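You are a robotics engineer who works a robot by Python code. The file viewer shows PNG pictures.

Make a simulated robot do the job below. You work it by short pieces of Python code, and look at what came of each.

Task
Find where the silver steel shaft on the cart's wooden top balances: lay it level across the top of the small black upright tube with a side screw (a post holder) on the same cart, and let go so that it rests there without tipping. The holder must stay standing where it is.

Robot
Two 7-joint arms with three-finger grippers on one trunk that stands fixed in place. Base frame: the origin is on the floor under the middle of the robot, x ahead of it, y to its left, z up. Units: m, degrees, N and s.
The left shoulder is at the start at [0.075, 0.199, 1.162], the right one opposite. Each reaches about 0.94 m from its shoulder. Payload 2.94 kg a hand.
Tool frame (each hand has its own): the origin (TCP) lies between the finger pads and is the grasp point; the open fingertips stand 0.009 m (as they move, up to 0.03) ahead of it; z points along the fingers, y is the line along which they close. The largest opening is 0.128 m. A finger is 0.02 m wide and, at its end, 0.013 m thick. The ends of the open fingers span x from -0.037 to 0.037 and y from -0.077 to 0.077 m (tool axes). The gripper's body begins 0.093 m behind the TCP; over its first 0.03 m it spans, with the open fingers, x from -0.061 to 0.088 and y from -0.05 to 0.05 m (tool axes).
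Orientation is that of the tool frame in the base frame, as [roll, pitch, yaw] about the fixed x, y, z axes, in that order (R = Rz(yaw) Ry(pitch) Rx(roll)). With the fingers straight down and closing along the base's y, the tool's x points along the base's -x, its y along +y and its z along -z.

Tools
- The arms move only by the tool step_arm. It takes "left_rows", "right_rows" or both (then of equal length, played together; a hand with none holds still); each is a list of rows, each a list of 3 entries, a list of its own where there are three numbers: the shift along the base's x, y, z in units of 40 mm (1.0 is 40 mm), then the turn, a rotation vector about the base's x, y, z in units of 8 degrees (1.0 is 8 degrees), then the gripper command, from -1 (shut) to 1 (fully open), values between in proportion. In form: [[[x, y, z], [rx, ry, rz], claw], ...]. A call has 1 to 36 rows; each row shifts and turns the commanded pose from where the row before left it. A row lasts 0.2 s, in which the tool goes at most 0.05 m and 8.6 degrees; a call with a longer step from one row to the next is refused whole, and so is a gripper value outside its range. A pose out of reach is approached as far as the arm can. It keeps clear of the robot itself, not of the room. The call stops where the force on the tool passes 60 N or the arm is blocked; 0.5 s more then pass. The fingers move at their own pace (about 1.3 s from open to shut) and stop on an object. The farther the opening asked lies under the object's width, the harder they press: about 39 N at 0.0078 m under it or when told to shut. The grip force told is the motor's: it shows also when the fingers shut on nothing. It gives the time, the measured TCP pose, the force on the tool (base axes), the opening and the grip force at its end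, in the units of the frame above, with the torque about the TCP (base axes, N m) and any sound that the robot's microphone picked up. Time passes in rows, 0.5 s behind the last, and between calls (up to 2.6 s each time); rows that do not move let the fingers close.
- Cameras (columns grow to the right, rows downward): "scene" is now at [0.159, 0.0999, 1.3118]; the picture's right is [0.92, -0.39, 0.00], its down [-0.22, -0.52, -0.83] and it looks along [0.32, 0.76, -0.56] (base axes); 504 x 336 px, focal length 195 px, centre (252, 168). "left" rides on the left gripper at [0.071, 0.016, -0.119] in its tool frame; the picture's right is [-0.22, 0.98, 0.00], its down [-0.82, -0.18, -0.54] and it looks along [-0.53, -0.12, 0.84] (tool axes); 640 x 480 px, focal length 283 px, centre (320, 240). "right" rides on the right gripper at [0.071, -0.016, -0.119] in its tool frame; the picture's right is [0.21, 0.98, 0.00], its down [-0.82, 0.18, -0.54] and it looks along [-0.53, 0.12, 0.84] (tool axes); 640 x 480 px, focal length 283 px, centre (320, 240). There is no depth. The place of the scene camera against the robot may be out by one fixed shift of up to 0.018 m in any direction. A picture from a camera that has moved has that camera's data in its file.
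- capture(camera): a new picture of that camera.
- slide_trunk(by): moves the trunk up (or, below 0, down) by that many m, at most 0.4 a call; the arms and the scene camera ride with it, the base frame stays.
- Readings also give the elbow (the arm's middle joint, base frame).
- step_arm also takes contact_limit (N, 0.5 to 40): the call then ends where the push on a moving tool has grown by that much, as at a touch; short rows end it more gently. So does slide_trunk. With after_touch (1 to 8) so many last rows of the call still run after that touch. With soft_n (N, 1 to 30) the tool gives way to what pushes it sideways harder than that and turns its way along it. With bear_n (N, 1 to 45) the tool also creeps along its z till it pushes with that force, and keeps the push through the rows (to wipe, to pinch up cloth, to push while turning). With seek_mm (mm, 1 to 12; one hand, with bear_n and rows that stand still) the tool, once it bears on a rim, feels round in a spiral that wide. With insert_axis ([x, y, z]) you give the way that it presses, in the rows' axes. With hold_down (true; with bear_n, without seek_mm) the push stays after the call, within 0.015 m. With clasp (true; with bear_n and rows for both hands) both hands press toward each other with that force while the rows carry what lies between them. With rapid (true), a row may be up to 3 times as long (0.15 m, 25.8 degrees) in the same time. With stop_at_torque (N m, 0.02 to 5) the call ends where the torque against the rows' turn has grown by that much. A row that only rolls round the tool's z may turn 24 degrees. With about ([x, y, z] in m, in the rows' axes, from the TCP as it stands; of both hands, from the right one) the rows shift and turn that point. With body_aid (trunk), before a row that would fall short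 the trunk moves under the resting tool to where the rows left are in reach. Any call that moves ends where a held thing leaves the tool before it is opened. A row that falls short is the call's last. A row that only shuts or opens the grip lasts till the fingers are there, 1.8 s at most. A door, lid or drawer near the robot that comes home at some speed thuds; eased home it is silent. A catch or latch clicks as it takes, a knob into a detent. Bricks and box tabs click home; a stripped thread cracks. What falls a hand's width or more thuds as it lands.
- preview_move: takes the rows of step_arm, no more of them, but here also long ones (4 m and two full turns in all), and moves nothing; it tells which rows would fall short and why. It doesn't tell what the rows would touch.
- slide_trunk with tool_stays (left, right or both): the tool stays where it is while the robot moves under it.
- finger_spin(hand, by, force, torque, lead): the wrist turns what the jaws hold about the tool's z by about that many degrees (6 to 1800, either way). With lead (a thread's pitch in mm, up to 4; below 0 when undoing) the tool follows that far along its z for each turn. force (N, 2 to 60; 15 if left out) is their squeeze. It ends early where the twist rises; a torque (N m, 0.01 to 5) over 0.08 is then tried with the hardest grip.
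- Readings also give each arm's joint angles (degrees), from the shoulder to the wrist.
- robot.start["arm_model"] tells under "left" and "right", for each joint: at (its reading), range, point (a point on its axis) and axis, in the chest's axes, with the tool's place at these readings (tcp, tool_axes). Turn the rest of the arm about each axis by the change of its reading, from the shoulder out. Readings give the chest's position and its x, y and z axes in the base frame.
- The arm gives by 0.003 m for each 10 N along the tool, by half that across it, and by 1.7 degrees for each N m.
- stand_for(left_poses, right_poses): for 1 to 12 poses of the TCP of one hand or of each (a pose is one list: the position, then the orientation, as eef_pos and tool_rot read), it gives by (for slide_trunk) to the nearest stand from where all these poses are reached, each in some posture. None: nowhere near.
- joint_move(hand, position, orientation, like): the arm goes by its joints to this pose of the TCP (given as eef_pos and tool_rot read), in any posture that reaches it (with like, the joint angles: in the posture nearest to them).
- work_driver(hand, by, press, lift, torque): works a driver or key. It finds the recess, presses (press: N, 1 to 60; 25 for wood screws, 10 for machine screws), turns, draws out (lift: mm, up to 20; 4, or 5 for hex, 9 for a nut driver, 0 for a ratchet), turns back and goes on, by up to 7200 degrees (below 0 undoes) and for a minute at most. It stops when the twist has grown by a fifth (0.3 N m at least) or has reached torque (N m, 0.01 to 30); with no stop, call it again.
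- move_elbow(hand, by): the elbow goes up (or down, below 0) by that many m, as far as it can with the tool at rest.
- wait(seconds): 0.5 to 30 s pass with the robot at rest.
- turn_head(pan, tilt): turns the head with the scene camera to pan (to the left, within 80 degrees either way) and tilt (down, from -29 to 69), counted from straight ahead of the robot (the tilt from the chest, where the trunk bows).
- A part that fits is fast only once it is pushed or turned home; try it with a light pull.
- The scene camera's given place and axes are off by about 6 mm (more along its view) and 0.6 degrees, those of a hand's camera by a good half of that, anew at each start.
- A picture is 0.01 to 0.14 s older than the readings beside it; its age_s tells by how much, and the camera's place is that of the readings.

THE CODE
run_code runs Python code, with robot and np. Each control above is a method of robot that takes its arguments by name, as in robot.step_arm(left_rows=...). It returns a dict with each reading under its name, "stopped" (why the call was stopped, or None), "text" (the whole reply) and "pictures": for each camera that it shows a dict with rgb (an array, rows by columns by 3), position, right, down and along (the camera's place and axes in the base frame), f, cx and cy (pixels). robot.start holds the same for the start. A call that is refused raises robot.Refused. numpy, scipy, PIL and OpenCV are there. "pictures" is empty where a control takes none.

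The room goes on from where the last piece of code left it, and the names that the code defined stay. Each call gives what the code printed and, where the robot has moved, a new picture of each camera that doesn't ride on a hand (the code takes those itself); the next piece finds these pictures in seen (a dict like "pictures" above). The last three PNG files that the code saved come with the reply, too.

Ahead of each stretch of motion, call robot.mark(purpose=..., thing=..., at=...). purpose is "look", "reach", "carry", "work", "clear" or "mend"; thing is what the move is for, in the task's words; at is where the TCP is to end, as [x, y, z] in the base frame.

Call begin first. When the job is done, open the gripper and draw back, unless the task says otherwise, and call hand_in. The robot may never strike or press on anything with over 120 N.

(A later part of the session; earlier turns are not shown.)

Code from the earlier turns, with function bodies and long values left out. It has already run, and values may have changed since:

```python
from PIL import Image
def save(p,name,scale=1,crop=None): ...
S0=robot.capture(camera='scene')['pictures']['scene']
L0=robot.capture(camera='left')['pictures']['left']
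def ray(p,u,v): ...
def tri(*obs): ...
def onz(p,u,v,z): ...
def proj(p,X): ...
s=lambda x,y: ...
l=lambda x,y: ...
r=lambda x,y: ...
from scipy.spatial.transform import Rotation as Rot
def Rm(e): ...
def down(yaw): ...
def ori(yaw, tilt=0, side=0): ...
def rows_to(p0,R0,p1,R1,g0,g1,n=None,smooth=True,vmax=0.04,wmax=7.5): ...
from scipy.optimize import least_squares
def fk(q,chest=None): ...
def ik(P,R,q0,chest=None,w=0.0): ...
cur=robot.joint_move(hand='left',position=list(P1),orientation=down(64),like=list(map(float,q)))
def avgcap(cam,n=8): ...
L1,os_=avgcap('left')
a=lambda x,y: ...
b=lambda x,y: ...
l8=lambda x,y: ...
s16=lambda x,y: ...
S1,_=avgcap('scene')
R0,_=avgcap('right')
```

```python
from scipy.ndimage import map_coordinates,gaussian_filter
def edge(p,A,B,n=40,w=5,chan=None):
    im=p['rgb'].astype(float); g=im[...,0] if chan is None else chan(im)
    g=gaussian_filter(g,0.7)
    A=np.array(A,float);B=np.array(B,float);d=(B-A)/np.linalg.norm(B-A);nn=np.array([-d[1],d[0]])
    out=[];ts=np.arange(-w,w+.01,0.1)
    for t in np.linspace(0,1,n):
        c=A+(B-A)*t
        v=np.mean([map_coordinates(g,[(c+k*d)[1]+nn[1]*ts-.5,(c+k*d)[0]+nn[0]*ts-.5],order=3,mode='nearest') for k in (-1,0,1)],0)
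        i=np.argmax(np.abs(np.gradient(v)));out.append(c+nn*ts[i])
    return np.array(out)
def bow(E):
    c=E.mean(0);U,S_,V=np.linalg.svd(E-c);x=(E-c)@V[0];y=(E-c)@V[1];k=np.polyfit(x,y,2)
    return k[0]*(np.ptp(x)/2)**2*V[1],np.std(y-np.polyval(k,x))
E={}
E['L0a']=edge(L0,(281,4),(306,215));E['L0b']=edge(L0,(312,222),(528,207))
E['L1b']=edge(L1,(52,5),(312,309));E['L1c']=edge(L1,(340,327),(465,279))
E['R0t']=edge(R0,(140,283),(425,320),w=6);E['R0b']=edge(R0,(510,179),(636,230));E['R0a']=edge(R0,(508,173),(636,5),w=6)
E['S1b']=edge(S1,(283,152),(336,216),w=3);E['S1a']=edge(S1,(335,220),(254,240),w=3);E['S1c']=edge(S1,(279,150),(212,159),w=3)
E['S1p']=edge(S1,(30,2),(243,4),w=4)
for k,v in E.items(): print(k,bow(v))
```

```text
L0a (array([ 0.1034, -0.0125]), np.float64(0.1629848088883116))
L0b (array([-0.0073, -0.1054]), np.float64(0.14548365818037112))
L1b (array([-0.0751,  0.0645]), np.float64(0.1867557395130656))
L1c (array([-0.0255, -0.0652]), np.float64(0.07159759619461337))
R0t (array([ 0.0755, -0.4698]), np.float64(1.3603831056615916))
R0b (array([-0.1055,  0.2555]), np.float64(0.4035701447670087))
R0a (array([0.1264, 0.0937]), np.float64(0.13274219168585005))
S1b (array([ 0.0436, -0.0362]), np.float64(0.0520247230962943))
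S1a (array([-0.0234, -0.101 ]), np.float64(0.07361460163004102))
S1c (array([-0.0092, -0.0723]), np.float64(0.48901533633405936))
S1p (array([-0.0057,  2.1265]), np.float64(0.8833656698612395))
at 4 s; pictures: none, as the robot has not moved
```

```python
s10=lambda x,y:(S1,230+x/10,110+y/10)
def adj(p,x):
    B=np.array([p['right'],p['down'],p['along']]).T
    B2=B@Rot.from_rotvec(x[3:6],degrees=True).as_matrix()
    q=dict(p);q['position']=np.array(p['position'])+B@x[:3]/1000;q['right'],q['down'],q['along']=B2.T
    return q
def lineres(p,Epts,A,B):
    a_,b_=proj(p,A),proj(p,B);d=(b_-a_)/np.linalg.norm(b_-a_)
    c=Epts.mean(0);V=np.linalg.svd(Epts-c)[2][0];x=(Epts-c)@V
    ends=np.array([c+V*x.min(),c+V*x.max()])
    return (ends-a_)@np.array([-d[1],d[0]])
T1=(np.array(cur['left_eef_pos']),Rm(cur['left_tool_rot']))
def res(x,verbose=False):
    cs,cl,cr=x[:6],x[6:12],x[12:18]
    zt,cx,cy,ang,ln,hx,hy,hz,r1x,r1y,r2x,r2y,lx,ly,lz=x[18:]
    S=adj(S1,cs);A0=adj(L0,cl);A1=adj(L1,cl);R=adj(R0,cr)
    e1=np.array([np.sin(ang),np.cos(ang),0]);e2=np.array([-np.cos(ang),np.sin(ang),0])
    C=np.array([cx,cy,zt]);D=C+ln*e1
    out={}
    for k,p,A,B in (('L0a',A0,C,C+.2*e2),('L0b',A0,C,D),('L1b',A1,C+.1*e1,D),('L1c',A1,D,D+.2*e2),('R0b',R,C,C+.2*e1),('R0a',R,C,C+.2*e2),('S1b',S,C,D),('S1a',S,C,C+.2*e2),('S1c',S,D,D+.2*e2)):
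        out[k]=lineres(p,E[k],A,B)/0.5
    def pt(n,p,X,o,sg): out[n]=(proj(p,X)-np.array(o[1:]))/sg
    H=[hx,hy,hz];Bs=[hx,hy,zt+0.004]
    pt('h0',A0,H,l8(402,383),.4);pt('h1',A1,H,a(537,434),.4);pt('hs',S,H,s10(549,617),.5)
    pt('b0',A0,Bs,l8(295,300),.8);pt('b1',A1,Bs,a(675,385),1);pt('bs',S,Bs,s10(540,718),.8)
    pt('r1',A1,[r1x,r1y,zt+.011],b(237,268),.7);pt('r2',A1,[r2x,r2y,zt+.011],b(376,872),.7)
    pt('r1s',S,[r1x,r1y,zt+.021],s16(354,426),.7);pt('r2s',S,[r2x,r2y,zt+.021],s16(336,230),.7)
    pt('l0',A0,[lx,ly,lz],(0,270+762/5,30+298/5),.5);pt('ls',S,[lx,ly,lz],s10(355,806),.5)
    pt('thumb',S,T1[0]+T1[1].apply([0,-0.0705,0.009]),s10(684,432),1)
    pt('fing',S,T1[0]+T1[1].apply([0.035,0.0705,0.009]),s10(300,460),1)
    out['ps']=cs/np.array([10,10,12,.6,.6,.6]);out['pl']=cl/np.array([2.5,2.5,3.5,.3,.3,.3]);out['pr']=cr/np.array([2.5,2.5,3.5,.3,.3,.3])
    if verbose:
        for k,v in out.items(): print(k,v.round(1),end='; ')
    return np.concatenate(list(out.values()))
x0=np.r_[np.zeros(18),0.86,0.56,0.37,0.135,0.47,0.49,0.585,0.92,0.5,0.65,0.55,0.75,0.4,0.56,0.87]
sol=least_squares(res,x0,x_scale='jac');res(sol.x,True)
sd=np.sqrt(np.diag(np.linalg.inv(sol.jac.T@sol.jac)))
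print('\n',sol.x,'\n',sd,sol.cost)
```

```text
L0a [ 0.2 -0.2]; L0b [ 0.4 -0.2]; L1b [-0.1 -0. ]; L1c [ 0.2 -0.2]; R0b [-0.4  0.6]; R0a [ 0.5 -0.6]; S1b [-0. -0.]; S1a [ 0.2 -0. ]; S1c [-0.2  0.1]; h0 [-0.1  0.2]; h1 [-0.  -0.1]; hs [0.3 0.2]; b0 [-0.3 -0.4]; b1 [0.3 0.5]; bs [-0.2  0.3]; r1 [ 0.1 -0. ]; r2 [ 0.1 -0. ]; r1s [ 0.8 -0.1]; r2s [ 0.5 -0.2]; l0 [-0.   0.1]; ls [-0.4 -0. ]; thumb [-0.9 -0.7]; fing [-0.2 -0. ]; ps [-0.  -0.8 -0.7  0.8  0.5 -0.1]; pl [-0.7  0.8  1.3 -0.1 -0.7 -0.4]; pr [ 0.7  0.1 -0.6  0.7  1.   0.1]; 
 [-0.4167 -7.5781 -8.4933  0.5043  0.3168 -0.0804 -1.7758  2.0775  4.5063
 -0.0162 -0.2036 -0.1156  1.7798  0.178  -2.2134  0.2177  0.3028  0.0308
  0.8702  0.5579  0.3645  0.1355  0.4561  0.4954  0.5848  0.9209  0.5049
  0.6516  0.5473  0.7393  0.3991  0.5479  0.8926] 
 [4.9749 4.4953 5.162  0.3248 0.3717 0.282  1.3307 1.6061 2.0426 0.1776
 0.1909 0.185  2.2841 1.919  3.2504 0.2272 0.2559 0.1931 0.0028 0.0021
 0.0017 0.0035 0.0036 0.0015 0.001  0.0027 0.0015 0.0013 0.002  0.0021
 0.0013 0.0016 0.0042] 6.53283336506466
at 4 s; pictures: none, as the robot has not moved
```

```python
def ft(n=3,sec=1.0):
    global cur
    F=[]
    for i in range(n):
        cur=robot.wait(seconds=sec);F.append(np.r_[cur['left_ft_force'],cur['left_torque']])
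    F=np.array(F);print(F);return F
F0=ft(3,1.0);print(cur['text'])
import cv2
def overlay(p,pts,name,crop,scale):
    im=Image.fromarray(p['rgb']).crop(crop);im=np.array(im.resize((im.width*scale,im.height*scale),Image.LANCZOS))
    for X,col in pts:
        u=(proj(p,X)-crop[:2])*scale;cv2.circle(im,(int(u[0]),int(u[1])),3,col,-1)
    Image.fromarray(im).save(name)
tips=[[x,.064,.009] for x in (.037,.017,-.017,-.037)]+[[x,-.064,.009] for x in (.01,-.01)]
overlay(adj(L1,sol.x[6:12]),[(T1[0]+T1[1].apply(t),(0,255,0)) for t in tips],'a.png',(130,80,540,320),3)
overlay(L1,[(T1[0]+T1[1].apply(t),(0,255,0)) for t in tips],'b.png',(130,80,540,320),3)
```

```text
[[-0.6  -0.1  -0.2  -0.02  0.   -0.04]
 [ 0.5  -0.1   1.5   0.01 -0.05 -0.03]
 [-0.2   0.2  -0.8  -0.02 -0.01 -0.01]]
time: 6.7
left_eef_pos: [0.505, 0.6552, 0.9741]
left_tool_rot: [180.0, 0.1, -116.1]
left_ft_force: [-0.2, 0.2, -0.8]
left_mean force: [0.04, -0.02, -0.08]
left_torque: [-0.02, -0.01, -0.01]
left_grip_width: 0.1281
left_grasp_force: 0.0
left_joint angles: [55.2, 105.3, -34.7, 67.9, 106.2, -84.7, 49.4]
left_elbow: [0.1872, 0.5421, 1.2359]
right_eef_pos: [0.553, 0.1068, 1.1194]
right_tool_rot: [-180.0, 0.1, -180.0]
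right_ft_force: [-0.9, 0.5, -0.1]
right_mean force: [-0.12, 0.1, -0.09]
right_torque: [0.0, 0.0, -0.01]
right_grip_width: 0.1279
right_grasp_force: 0.1
right_joint angles: [127.9, 35.2, -61.5, 84.3, -80.9, 106.9, -100.0]
right_elbow: [0.4637, -0.2025, 1.2576]
trunk travel left (down, up): [-0.378, 0.169]
chest position: [0.0608, -0.0002, 1.1709]
chest axes: [[0.8626, 0.0, -0.5059], [0.0, 1.0, 0.0], [0.5059, 0.0, 0.8626]]
head pan, tilt: [67.3, 34.1]
at 7 s; pictures: scene, a.png, b.png
```

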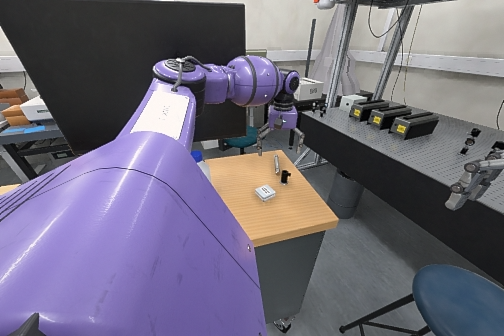

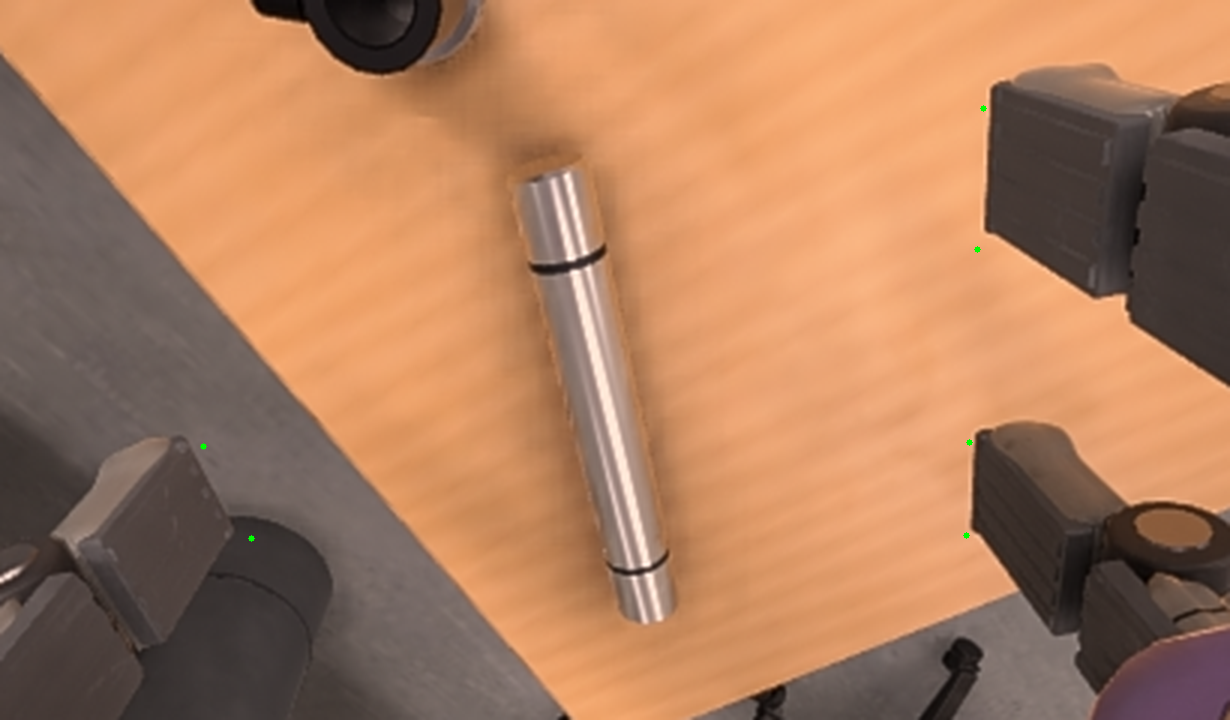

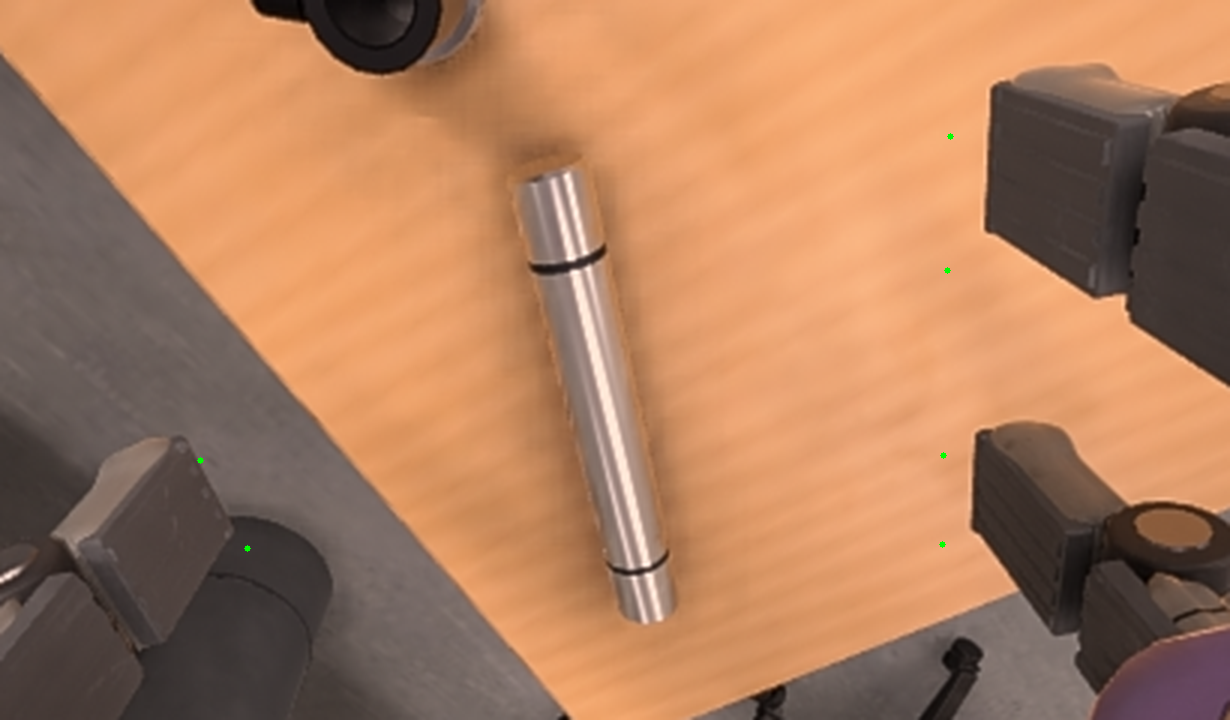

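```python
tippx=[(130+x/3,80+y/3) for x,y in [(991,85),(985,231),(976,432),(972,526),(184,433),(235,533)]]
def res2(x,verbose=False):
    A1=adj(L1,x[6:12])
    e=np.concatenate([(proj(A1,T1[0]+T1[1].apply(t))-u)/2.0 for t,u in zip(tips,tippx)])
    if verbose: print(e.round(1))
    return np.r_[res(x,verbose),e]
sol=least_squares(res2,sol.x,x_scale='jac');res2(sol.x,True);print('\n',sol.x,sol.cost)
zt,cx,cy,ang,ln,hx,hy,hz,r1x,r1y,r2x,r2y,lx,ly,lz=sol.x[18:]
mid=np.array([r1x+r2x,r1y+r2y])/2;yaw=np.degrees(np.arctan2(r2y-r1y,r2x-r1x));print(mid,yaw)
def gw(w): return 2*w/0.128-1
cmdP=np.array([0.505,0.655,0.975]);cmdR=ori(64);cmdG=1.0
def go(P,R=None,g=None,n=None,preview=False,**kw):
    global cur,cmdP,cmdR,cmdG
    R=cmdR if R is None else R; g=cmdG if g is None else g
    rows=rows_to(cmdP,cmdR,P,R,cmdG,g,n)
    if preview: return robot.preview_move(left_rows=rows)['text']
    cur=robot.step_arm(left_rows=rows,**kw);cmdP=np.array(P,float);cmdR=R;cmdG=g
    show()
def show(): print(cur['stopped'],{k[5:]:v for k,v in cur.items() if k.startswith('left_')},[l for l in cur['text'].split('\n') if not l.startswith(('left_','right_','chest','head','trunk'))])
print(go(np.r_[mid,zt+0.033],ori(yaw),gw(0.055),n=8,preview=True))
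P2=np.r_[mid,zt+0.06]
robot.mark(purpose='reach',thing='silver steel shaft',at=list(map(float,np.r_[mid,zt+0.033])))
go(P2,ori(yaw),gw(0.055),n=6)
L2,_=avgcap('left');T2=(np.array(cur['left_eef_pos']),Rm(cur['left_tool_rot']));save(L2,'l.png',2)
```

```text
[-0.   0.4 -0.2  0.5 -0.2  0.3 -0.3  0.5  1.   0.4  0.7 -0.4]
L0a [ 0.1 -0.1]; L0b [0.2 0.1]; L1b [ 0.3 -0.7]; L1c [-0.3  0.3]; R0b [-0.9  1. ]; R0a [ 0.5 -0.5]; S1b [0.2 0. ]; S1a [0.1 0.1]; S1c [-0.2  0.1]; h0 [ 0.4 -0.6]; h1 [-0.3 -0.2]; hs [0.3 0.4]; b0 [-0.1 -0.5]; b1 [-0.1  0.9]; bs [-0.2  0.3]; r1 [ 0.1 -0. ]; r2 [ 0.1 -0. ]; r1s [ 0.6 -0.1]; r2s [ 0.3 -0.2]; l0 [-0.  0.]; ls [-0.2 -0. ]; thumb [-0.9 -1. ]; fing [-0.1 -0.4]; ps [ 0.1 -0.7 -0.7  0.8  0.3 -0.3]; pl [-0.8  1.7  2.3  0.9  0.3 -0.9]; pr [ 0.4  0.5 -0.2  0.3  0.9 -0.4]; 
 [ 1.2969 -6.5534 -8.975   0.4706  0.1723 -0.2057 -1.8876  4.2906  7.948
  0.2662  0.1037 -0.2655  1.0133  1.163  -0.7828  0.0903  0.2819 -0.1335
  0.8664  0.5609  0.366   0.1308  0.4588  0.4973  0.5872  0.9169  0.5063
  0.6547  0.5484  0.7431  0.4008  0.5495  0.889 ] 12.098373279144788
[0.5274 0.6989] 64.53462714622886
every row is in reach
None {'eef_pos': [0.5271, 0.6989, 0.9265], 'tool_rot': [-179.9, -0.3, -115.7], 'ft_force': [0.0, 0.7, -0.2], 'torque': [-0.01, -0.04, 0.05], 'grip_width': 0.0545, 'grasp_force': 0.1, 'joint angles': [65.5, 93.5, -39.4, 49.8, 97.1, -87.3, 40.2], 'elbow': [0.2357, 0.5362, 1.1814]} ['time: 8.3', "left joints allow a turn about the tool's z of: [210.0, -130.0]"]
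at 8 s; pictures: scene, l.png
```

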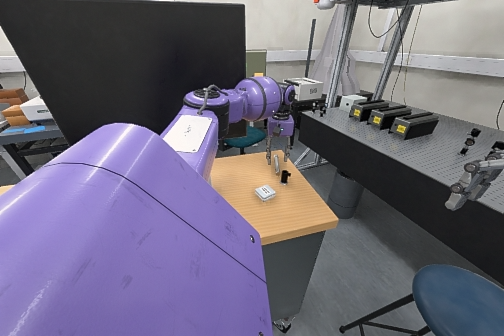

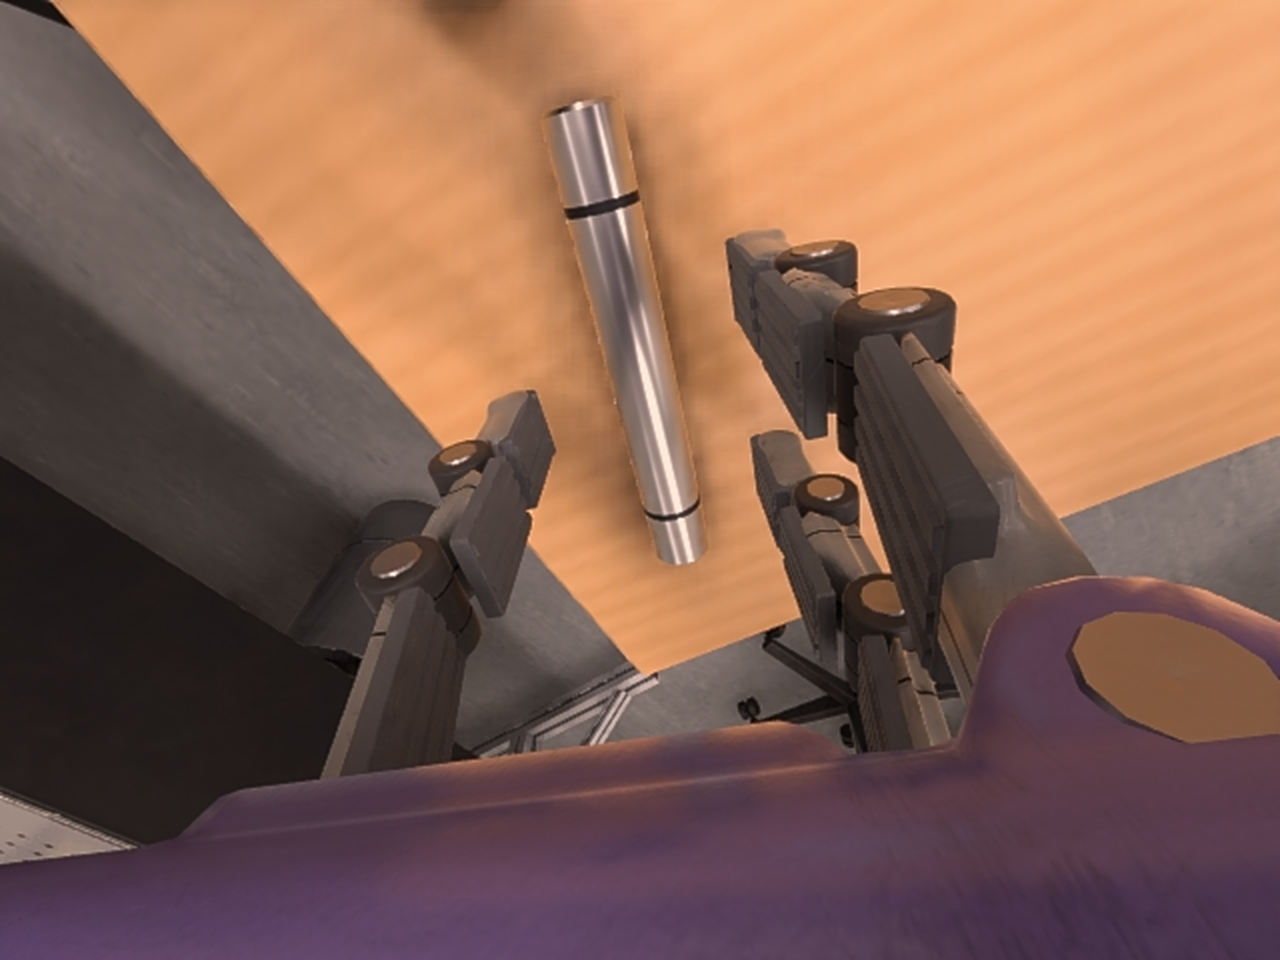

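```python
def ft(n=3,sec=.5):
    global cur
    F=[]
    for i in range(n):
        cur=robot.wait(seconds=sec);F.append(np.r_[cur['left_mean force'],cur['left_torque']])
    F=np.array(F);print('mean',F.mean(0),'sd',F.std(0),'t',cur['time']);return F
F0=ft(16)
L2,_=avgcap('left');T2=(np.array(cur['left_eef_pos']),Rm(cur['left_tool_rot']));show()
save(L2,'a.png',10,(260,35,340,125));save(L2,'b.png',10,(300,230,380,300));save(L2,'c.png',6,(230,100,420,260))
```

```text
mean [-0.1225  0.0206  0.1112  0.0081 -0.0037 -0.0075] sd [0.1594 0.1892 0.2156 0.0155 0.0176 0.0198] t 16.5
None {'eef_pos': [0.5272, 0.6989, 0.9261], 'tool_rot': [-179.9, -0.2, -115.7], 'ft_force': [0.5, -0.8, 0.3], 'mean force': [-0.34, -0.32, 0.35], 'torque': [0.01, -0.02, 0.0], 'grip_width': 0.0545, 'grasp_force': 0.1, 'joint angles': [65.4, 93.5, -39.4, 49.9, 97.1, -87.2, 40.3], 'elbow': [0.2343, 0.5337, 1.1773]} ['time: 16.5']
at 16 s; pictures: scene, a.png, b.png, c.png
```

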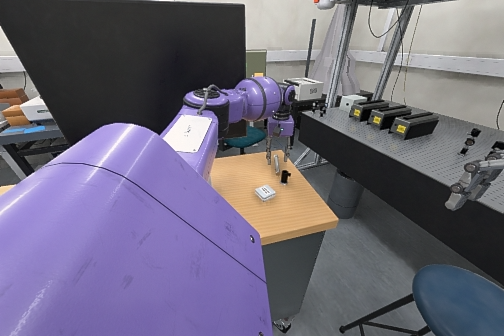

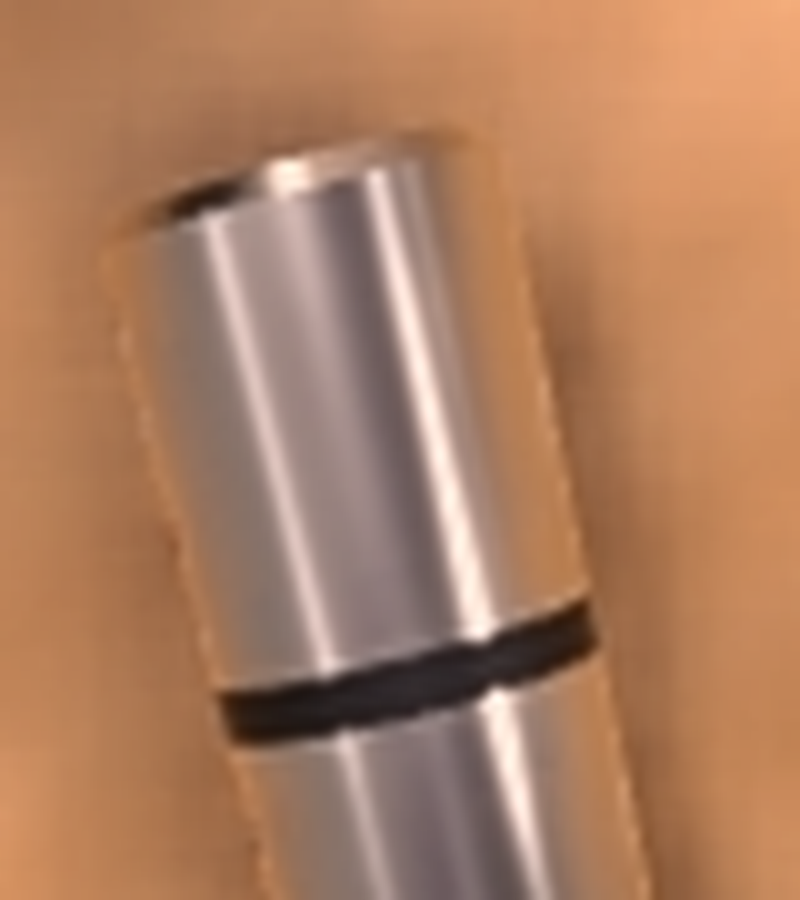

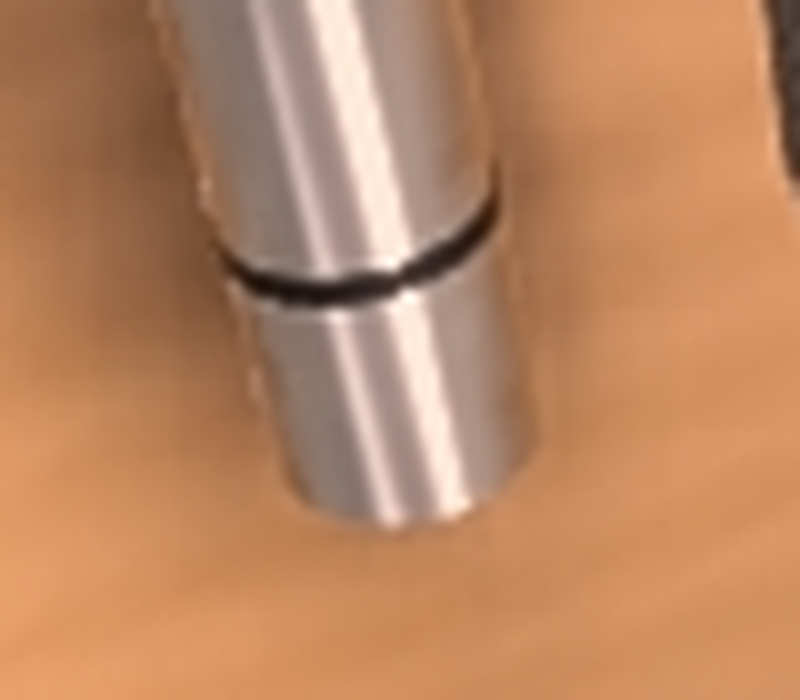

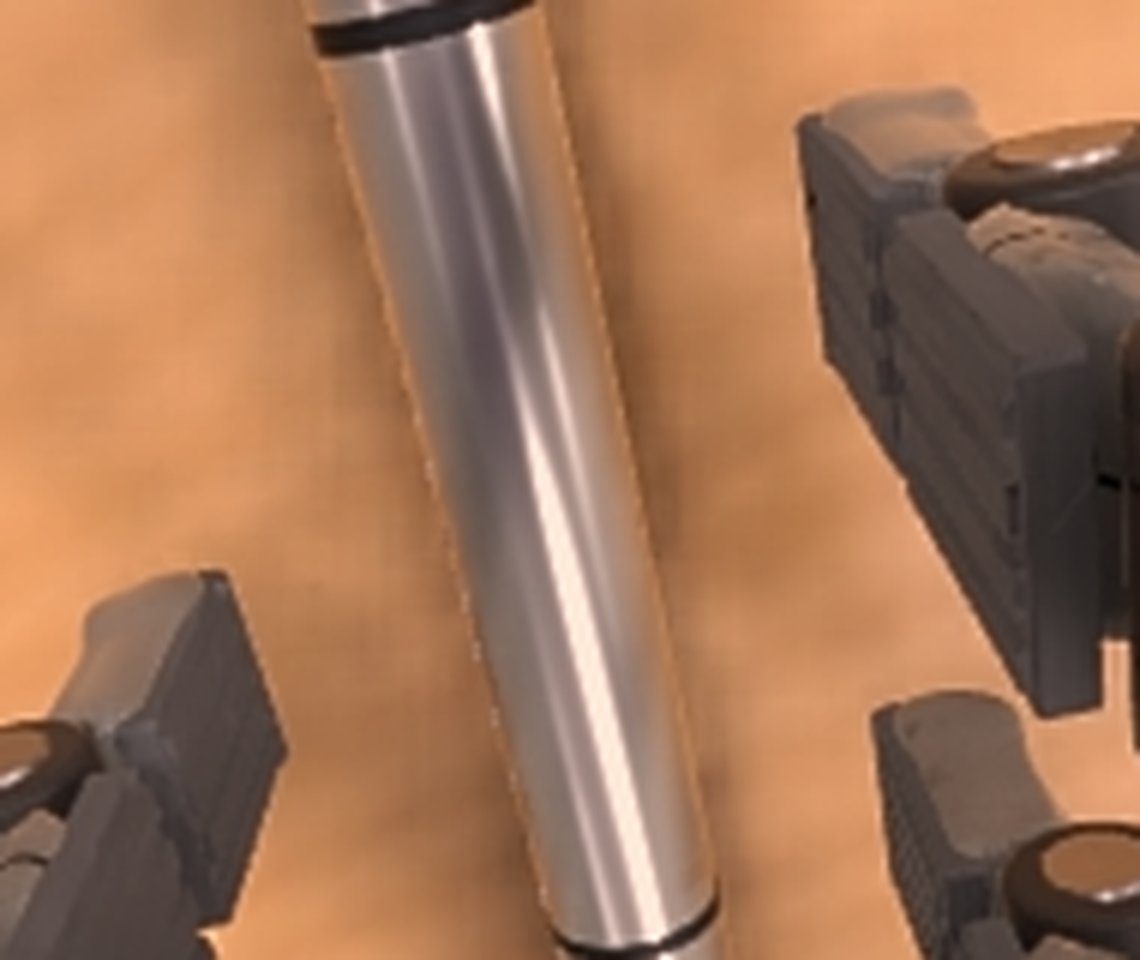

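```python
E['L2b']=edge(L2,(35,8),(215,214));E['L2c']=edge(L2,(330,335),(380,316))
tippx2=[(230+x/6,100+y/6) for x,y in [(797,120),(826,360),(870,712),(222,568),(288,752)]]
def res3(xx,verbose=False):
    x=xx[:-1];tz=xx[-1]
    zt,cx,cy,ang,ln,hx,hy,hz,r1x,r1y,r2x,r2y,lx,ly,lz=x[18:]
    A2=adj(L2,x[6:12])
    e1=np.array([np.sin(ang),np.cos(ang),0]);e2=np.array([-np.cos(ang),np.sin(ang),0]);C=np.array([cx,cy,zt]);D=C+ln*e1
    w=0.0545/2
    tp=[[.037,w,tz],[.017,w,tz],[-.017,w,tz],[.01,-w,tz],[-.01,-w,tz]]
    e=np.concatenate([(proj(A2,T2[0]+T2[1].apply(t))-u)/2.0 for t,u in zip(tp,tippx2)]+[
      lineres(A2,E['L2b'],C+.2*e1,D)/.5,lineres(A2,E['L2c'],D,D+.1*e2)/.5,
      (proj(A2,[r1x,r1y,zt+.011])-[260+40.6,35+66.4])/.5,(proj(A2,[r2x,r2y,zt+.011])-[300+35.8,230+20.8])/.8])
    if verbose: print(e.round(1))
    return np.r_[res2(x,verbose),e]
sol3=least_squares(res3,np.r_[sol.x,0.027],x_scale='jac');res3(sol3.x,True);print('\n',sol3.x,sol3.cost)
print(np.sqrt(np.diag(np.linalg.inv(sol3.jac.T@sol3.jac))))
zt,cx,cy,ang,ln,hx,hy,hz,r1x,r1y,r2x,r2y,lx,ly,lz,tz=sol3.x[18:];CL=sol3.x[6:12]
mid=np.array([r1x+r2x,r1y+r2y])/2;yaw=np.degrees(np.arctan2(r2y-r1y,r2x-r1x));print(mid,yaw)
A2=adj(L2,CL)
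print('dia',np.linalg.norm(onz(A2,281.8,106,zt+.011)-onz(A2,319.5,97,zt+.011)))
print('ends',onz(A2,288.5,50.5,zt+.019),onz(A2,342,282.8,zt+.02))
```

```text
[-0.3 -1.  -0.1  0.1 -0.1  0.3  0.  -0.2 -0.1  0.4  0.5  0.6  1.   1.2
  0.1 -0.8 -0.2 -0. ]
[ 0.2  0.7 -0.   0.7 -0.2  0.3 -0.3  0.5  1.4  0.4  1.1 -0.5]
L0a [0. 0.]; L0b [0.4 0. ]; L1b [-0.8 -0.9]; L1c [-1.2 -1.3]; R0b [-1.  1.]; R0a [ 0.5 -0.5]; S1b [ 0.1 -0. ]; S1a [0.1 0.1]; S1c [-0.3  0. ]; h0 [ 0.2 -0.8]; h1 [-0.5  0. ]; hs [0.3 0.3]; b0 [-0.5 -1. ]; b1 [0.  0.7]; bs [-0.3  0.5]; r1 [-0.   1.7]; r2 [0.3 0. ]; r1s [ 0.7 -0.1]; r2s [ 0.2 -0.1]; l0 [-0.  0.]; ls [-0. -0.]; thumb [-1.  -0.9]; fing [-0.2 -0.4]; ps [ 0.2 -0.6 -0.9  0.9  0.2 -0.3]; pl [-0.9  1.6  2.1  0.3  0.4 -1. ]; pr [ 0.2  0.6  0.   0.2  0.7 -0.5]; 
 [  1.8146  -5.96   -11.3645   0.5107   0.1361  -0.1998  -2.1753   3.8937
   7.5166   0.1031   0.1166  -0.3017   0.4687   1.4145   0.0288   0.0583
   0.2103  -0.1455   0.8654   0.5622   0.3653   0.1308   0.4621   0.4976
   0.587    0.917    0.5075   0.6556   0.5492   0.7442   0.4012   0.5493
   0.8885   0.0252] 19.528319437917034
[4.9224 4.4111 4.5384 0.3171 0.3632 0.2723 0.4762 0.4897 0.7181 0.1266
 0.1369 0.1297 2.1535 1.808  3.0783 0.2164 0.23   0.1733 0.0017 0.0012
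 0.0009 0.0024 0.0021 0.0005 0.0004 0.0016 0.0005 0.0004 0.0009 0.0011
 0.0009 0.0014 0.0037 0.0014]
[0.5283 0.6999] 64.79530690281194
dia 0.020469792760421282
ends [0.4975 0.6357 0.8844] [0.5587 0.7644 0.8854]
at 16 s; pictures: none, as the robot has not moved
```

```python
PG=np.array([0.5283,0.6999,0.8975])
robot.mark(purpose='reach',thing='silver steel shaft',at=list(map(float,PG)))
go(PG,ori(64.85),gw(0.038),n=5,contact_limit=5)
if cur['stopped'] is None:
    cur=robot.step_arm(left_rows=[[[0,0,0],[0,0,0],g] for g in (gw(0.028),gw(0.02),gw(0.008))]);cmdG=gw(0.008);show()
L3,_=avgcap('left');T3=(np.array(cur['left_eef_pos']),Rm(cur['left_tool_rot']));save(L3,'l.png',2)
```

```text
stopped in row 5 (left hand): the force on the tool changed by as much as was asked; the commanded pose now lies on the row's line, as far along as the tool got {'eef_pos': [0.529, 0.6982, 0.9001], 'tool_rot': [179.9, 0.3, -115.6], 'ft_force': [0.6, 0.1, 0.7], 'torque': [-0.01, 0.03, -0.02], 'grip_width': 0.0382, 'grasp_force': 0.1, 'joint angles': [63.1, 92.1, -39.4, 49.9, 97.0, -84.3, 40.8], 'elbow': [0.2346, 0.5347, 1.1661]} ['time: 18.5', "left joints allow a turn about the tool's z of: [210.0, -130.0]", "stopped in row 5 (left hand): the force on the tool changed by as much as was asked; the commanded pose now lies on the row's line, as far along as the tool got"]
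at 19 s; pictures: scene, l.png
```

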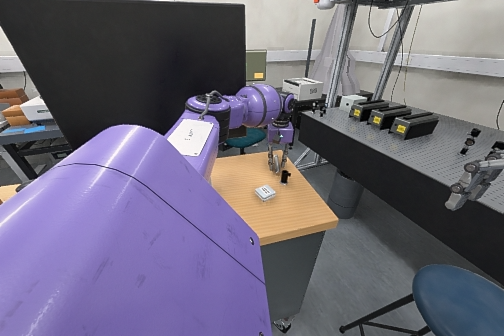

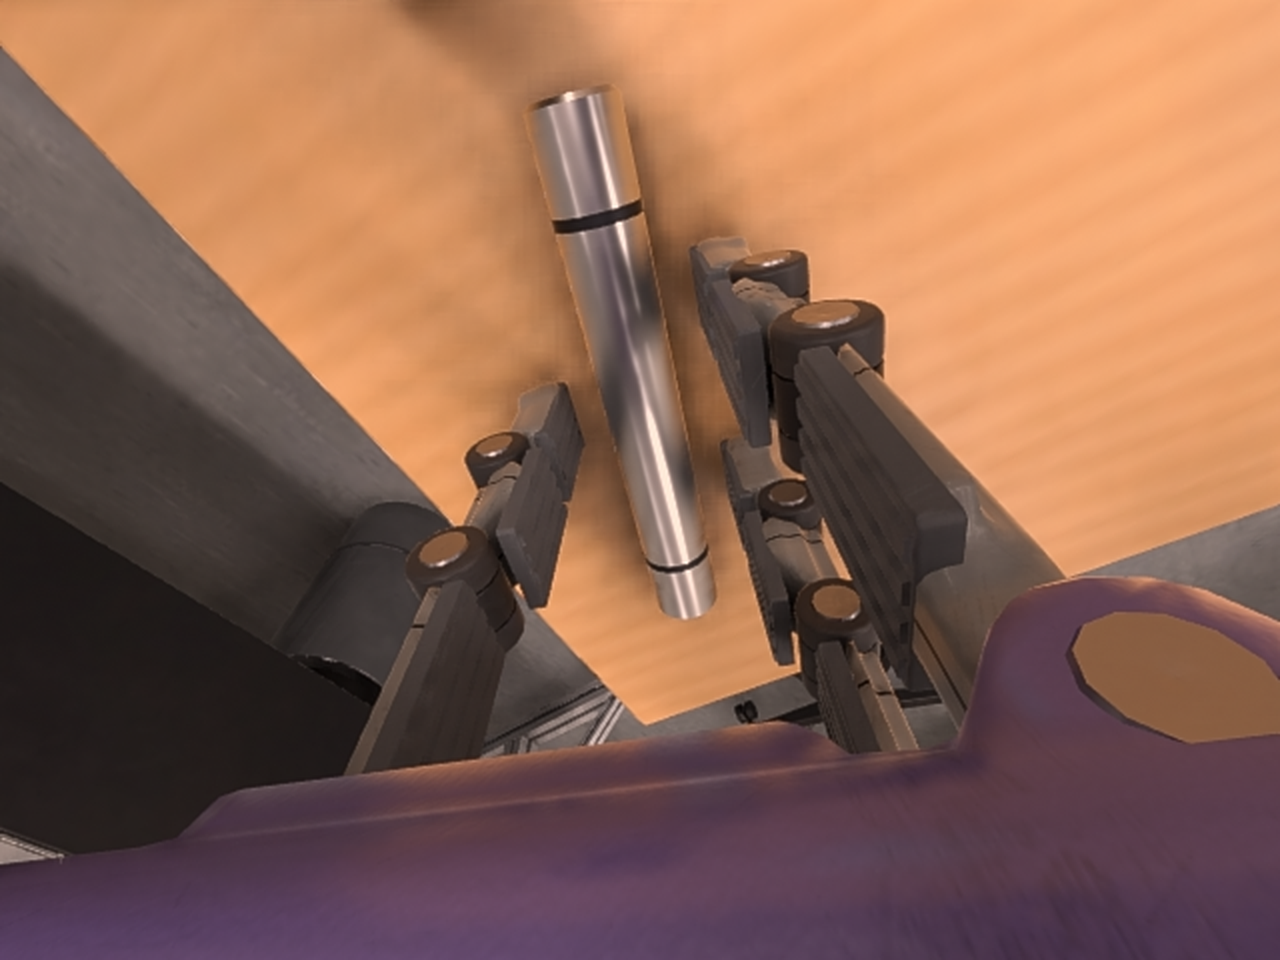

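```python
A3=adj(L3,CL)
pts=[([r1x,r1y,zt+.011],(0,255,0)),([r2x,r2y,zt+.011],(0,255,0)),([0.4975,0.6357,0.8844],(0,255,0)),([0.5587,0.7644,0.8854],(0,255,0))]
w=0.0191
pts+=[(T3[0]+T3[1].apply(t),(255,0,0)) for t in [[.037,w,.028],[.017,w,.028],[-.017,w,.028],[.01,-w,.028],[-.01,-w,.028]]]
pts+=[(np.array([cx+ln*np.sin(ang),cy+ln*np.cos(ang),zt]),(0,0,255))]
overlay(A3,pts,'a.png',(230,30,420,370),4)
S3,_=avgcap('scene');save(S3,'b.png',14,(245,125,310,200))
F=ft(1);show()
```

```text
mean [ 0.14 -0.69  0.11 -0.03  0.01 -0.02] sd [0. 0. 0. 0. 0. 0.] t 19.0
None {'eef_pos': [0.5291, 0.6982, 0.9001], 'tool_rot': [179.9, 0.3, -115.6], 'ft_force': [-0.4, -0.4, 0.9], 'mean force': [0.14, -0.69, 0.11], 'torque': [-0.03, 0.01, -0.02], 'grip_width': 0.0382, 'grasp_force': 0.1, 'joint angles': [63.1, 92.1, -39.4, 50.0, 97.0, -84.3, 40.8], 'elbow': [0.2346, 0.5347, 1.1661]} ['time: 19.0']
at 19 s; pictures: scene, a.png, b.png
```

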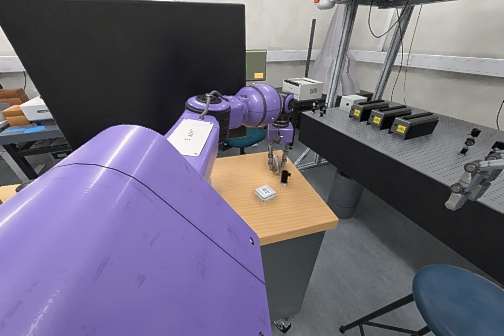

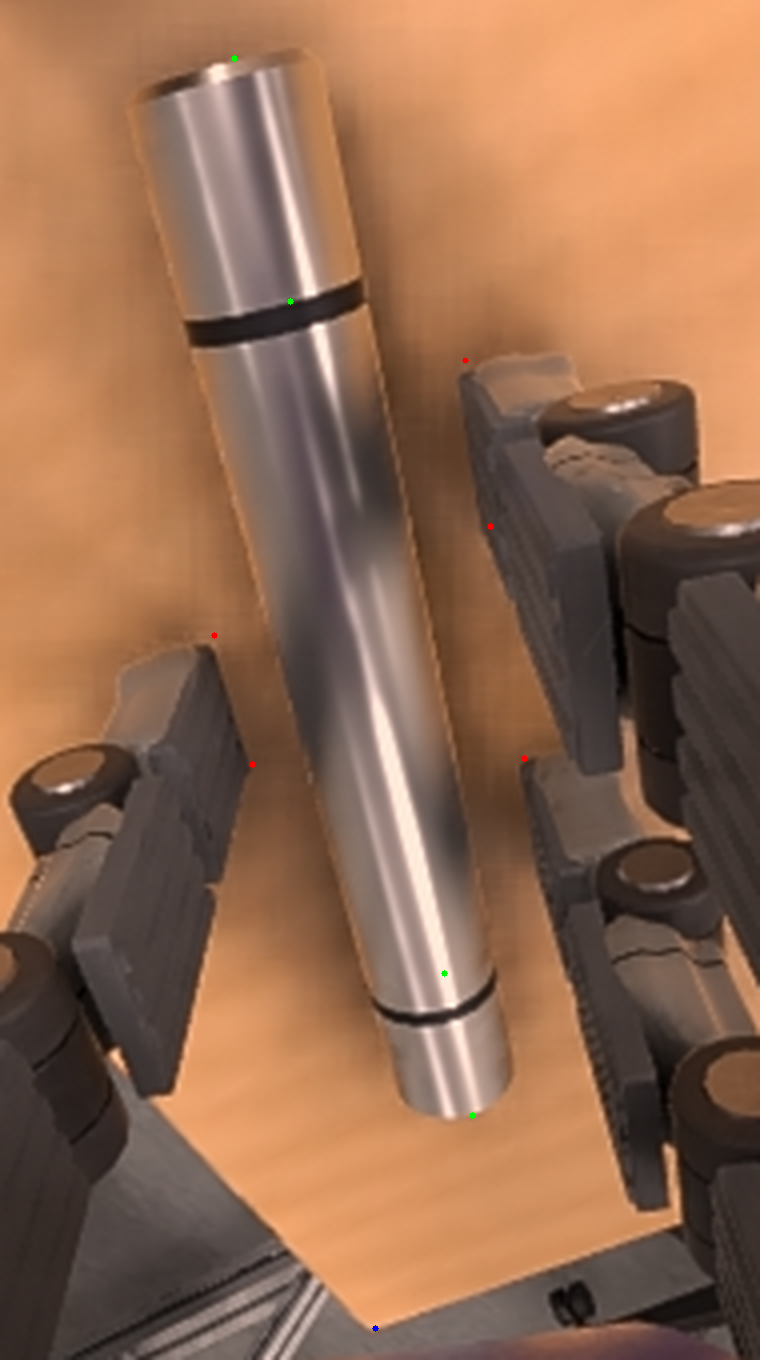

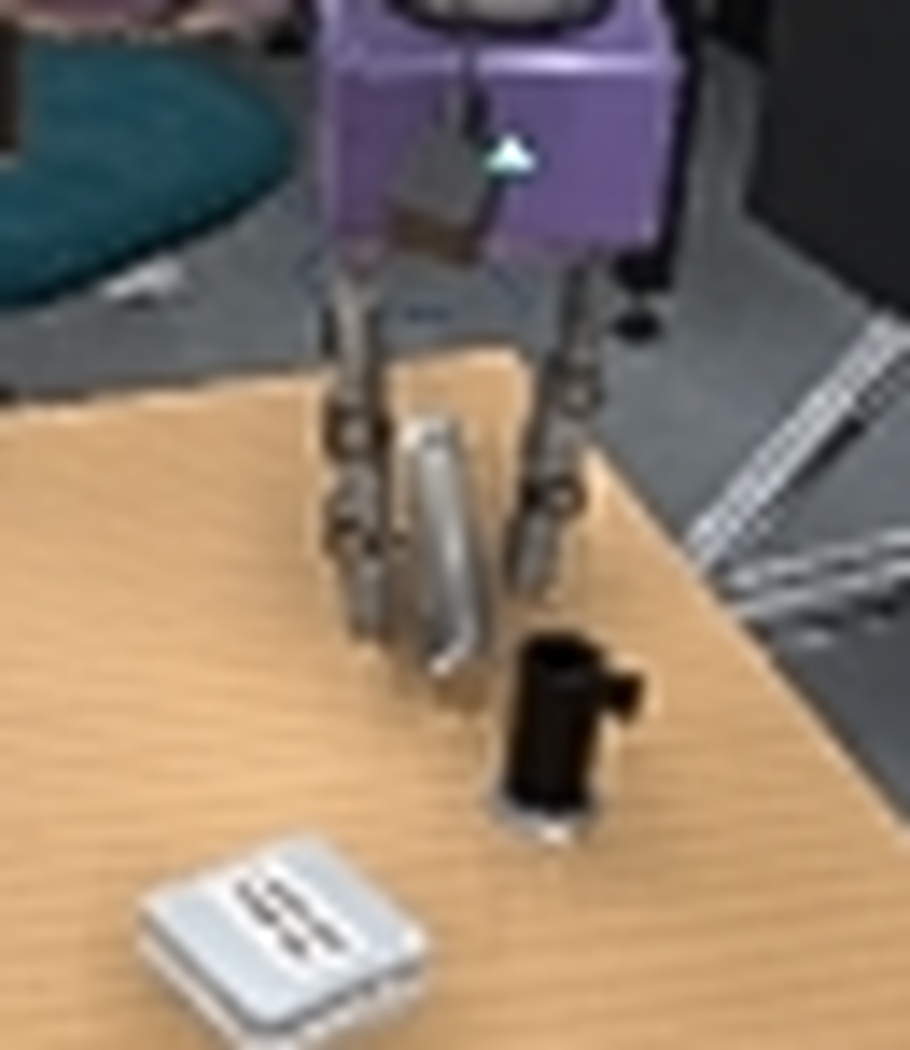

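```python
E['L3b']=edge(L3,(6,30),(215,253));E['L3c']=edge(L3,(328,361),(385,340));E['L3c2']=edge(L3,(545,285),(635,253))
e1=np.array([np.sin(ang),np.cos(ang),0]);e2=np.array([-np.cos(ang),np.sin(ang),0]);C=np.array([cx,cy,zt]);D=C+ln*e1
print(lineres(A3,E['L3b'],C+.2*e1,D),lineres(A3,E['L3c'],D,D+.1*e2),lineres(A3,E['L3c2'],D,D+.1*e2))
def ortho(p,z,c,yawd,sx,sy,res=0.0002):
    u=np.array([np.cos(np.radians(yawd)),np.sin(np.radians(yawd)),0]);v=np.array([-u[1],u[0],0])
    s_,t_=np.meshgrid(np.arange(-sx,sx,res),np.arange(sy,-sy,-res))
    X=np.array([c[0],c[1],z])+s_[...,None]*u+t_[...,None]*v-p['position']
    mx=p['cx']+p['f']*(X@p['right'])/(X@p['along'])-.5;my=p['cy']+p['f']*(X@p['down'])/(X@p['along'])-.5
    im=cv2.remap(p['rgb'],mx.astype(np.float32),my.astype(np.float32),cv2.INTER_CUBIC)
    im[im.shape[0]//2,::4]=(0,255,0);im[::4,im.shape[1]//2]=(0,255,0)
    return im
Image.fromarray(np.vstack([ortho(adj(p,CL),zt+.0105,mid,yaw,.1,.035) for p in (L1,L2,L3)])).save('a.png')
for p,T in ((L1,T1),(L2,T2),(L3,T3)): print(T[1].inv().apply(p['position']-T[0]),T[1].inv().apply(p['along']))
save(S3,'b.png',4,(100,60,340,260))
```

```text
[3.4989 2.5254] [0.3714 0.5227] [0.6725 0.8696]
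[ 0.0722  0.0163 -0.119 ] [-0.5273 -0.1158  0.8417]
[ 0.0702  0.0167 -0.1193] [-0.5276 -0.115   0.8417]
[ 0.0696  0.0159 -0.1184] [-0.5262 -0.1146  0.8427]
at 19 s; pictures: a.png, b.png
```

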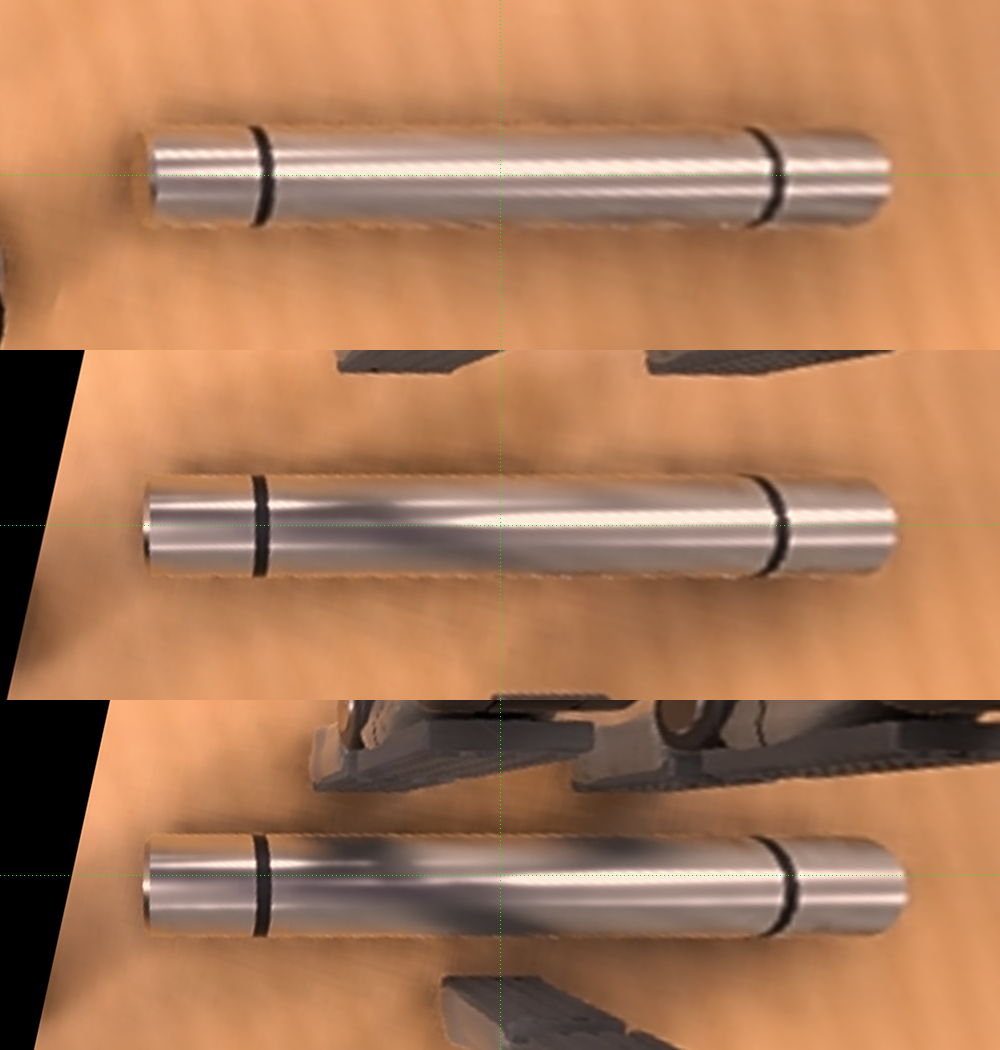

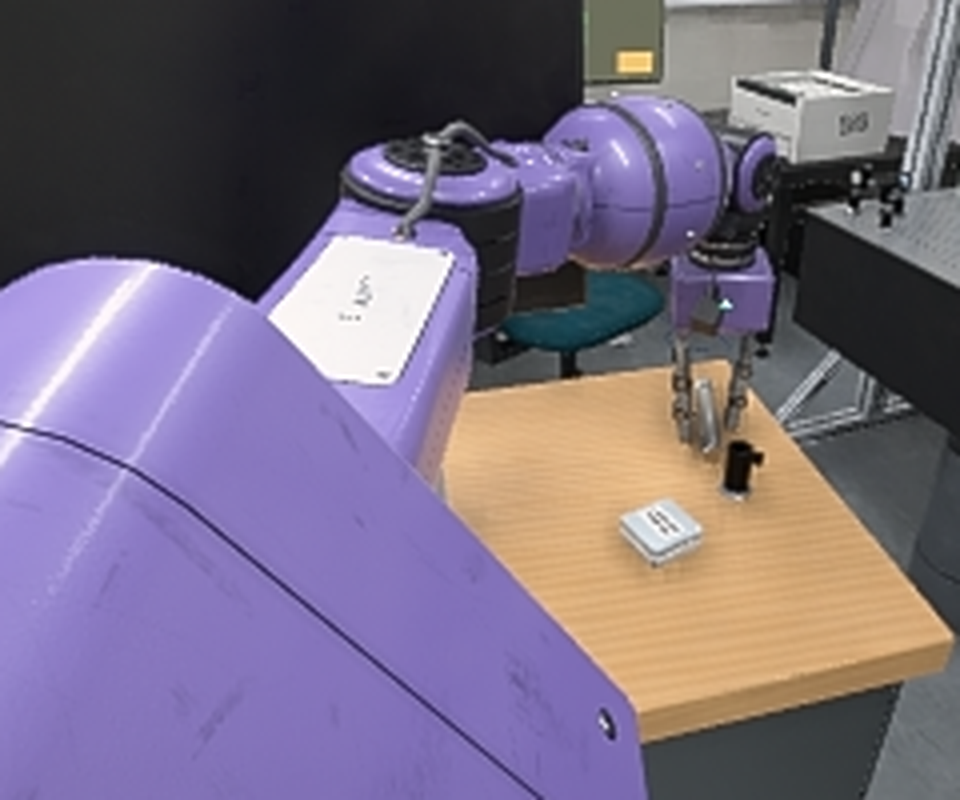

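```python
robot.mark(purpose='reach',thing='silver steel shaft',at=[0.5283,0.6999,0.903])
cur=robot.step_arm(left_rows=[[[0,0,0.002/0.04],[0,0,0],gw(0.032)],[[0,0,0.001/0.04],[0,0,0],gw(0.025)],[[0,0,0],[0,0,0],gw(0.008)],[[0,0,0],[0,0,0],gw(0.008)]]);cmdG=gw(0.008);cmdP=np.array([0.5283,0.6999,0.903]);show()
L4,_=avgcap('left');T4=(np.array(cur['left_eef_pos']),Rm(cur['left_tool_rot']));save(L4,'l.png',2)
```

```text
None {'eef_pos': [0.5279, 0.7, 0.9037], 'tool_rot': [179.9, 0.3, -115.6], 'ft_force': [-1.6, -0.9, 1.7], 'mean force': [-0.32, -0.05, 1.06], 'torque': [0.24, -0.1, 0.06], 'grip_width': 0.0193, 'grasp_force': 39.1, 'joint angles': [63.5, 92.1, -39.3, 49.7, 96.7, -84.7, 40.6], 'elbow': [0.2335, 0.5343, 1.1667]} ['time: 20.2', "left joints allow a turn about the tool's z of: [210.0, -130.0]"]
at 20 s; pictures: scene, l.png
```

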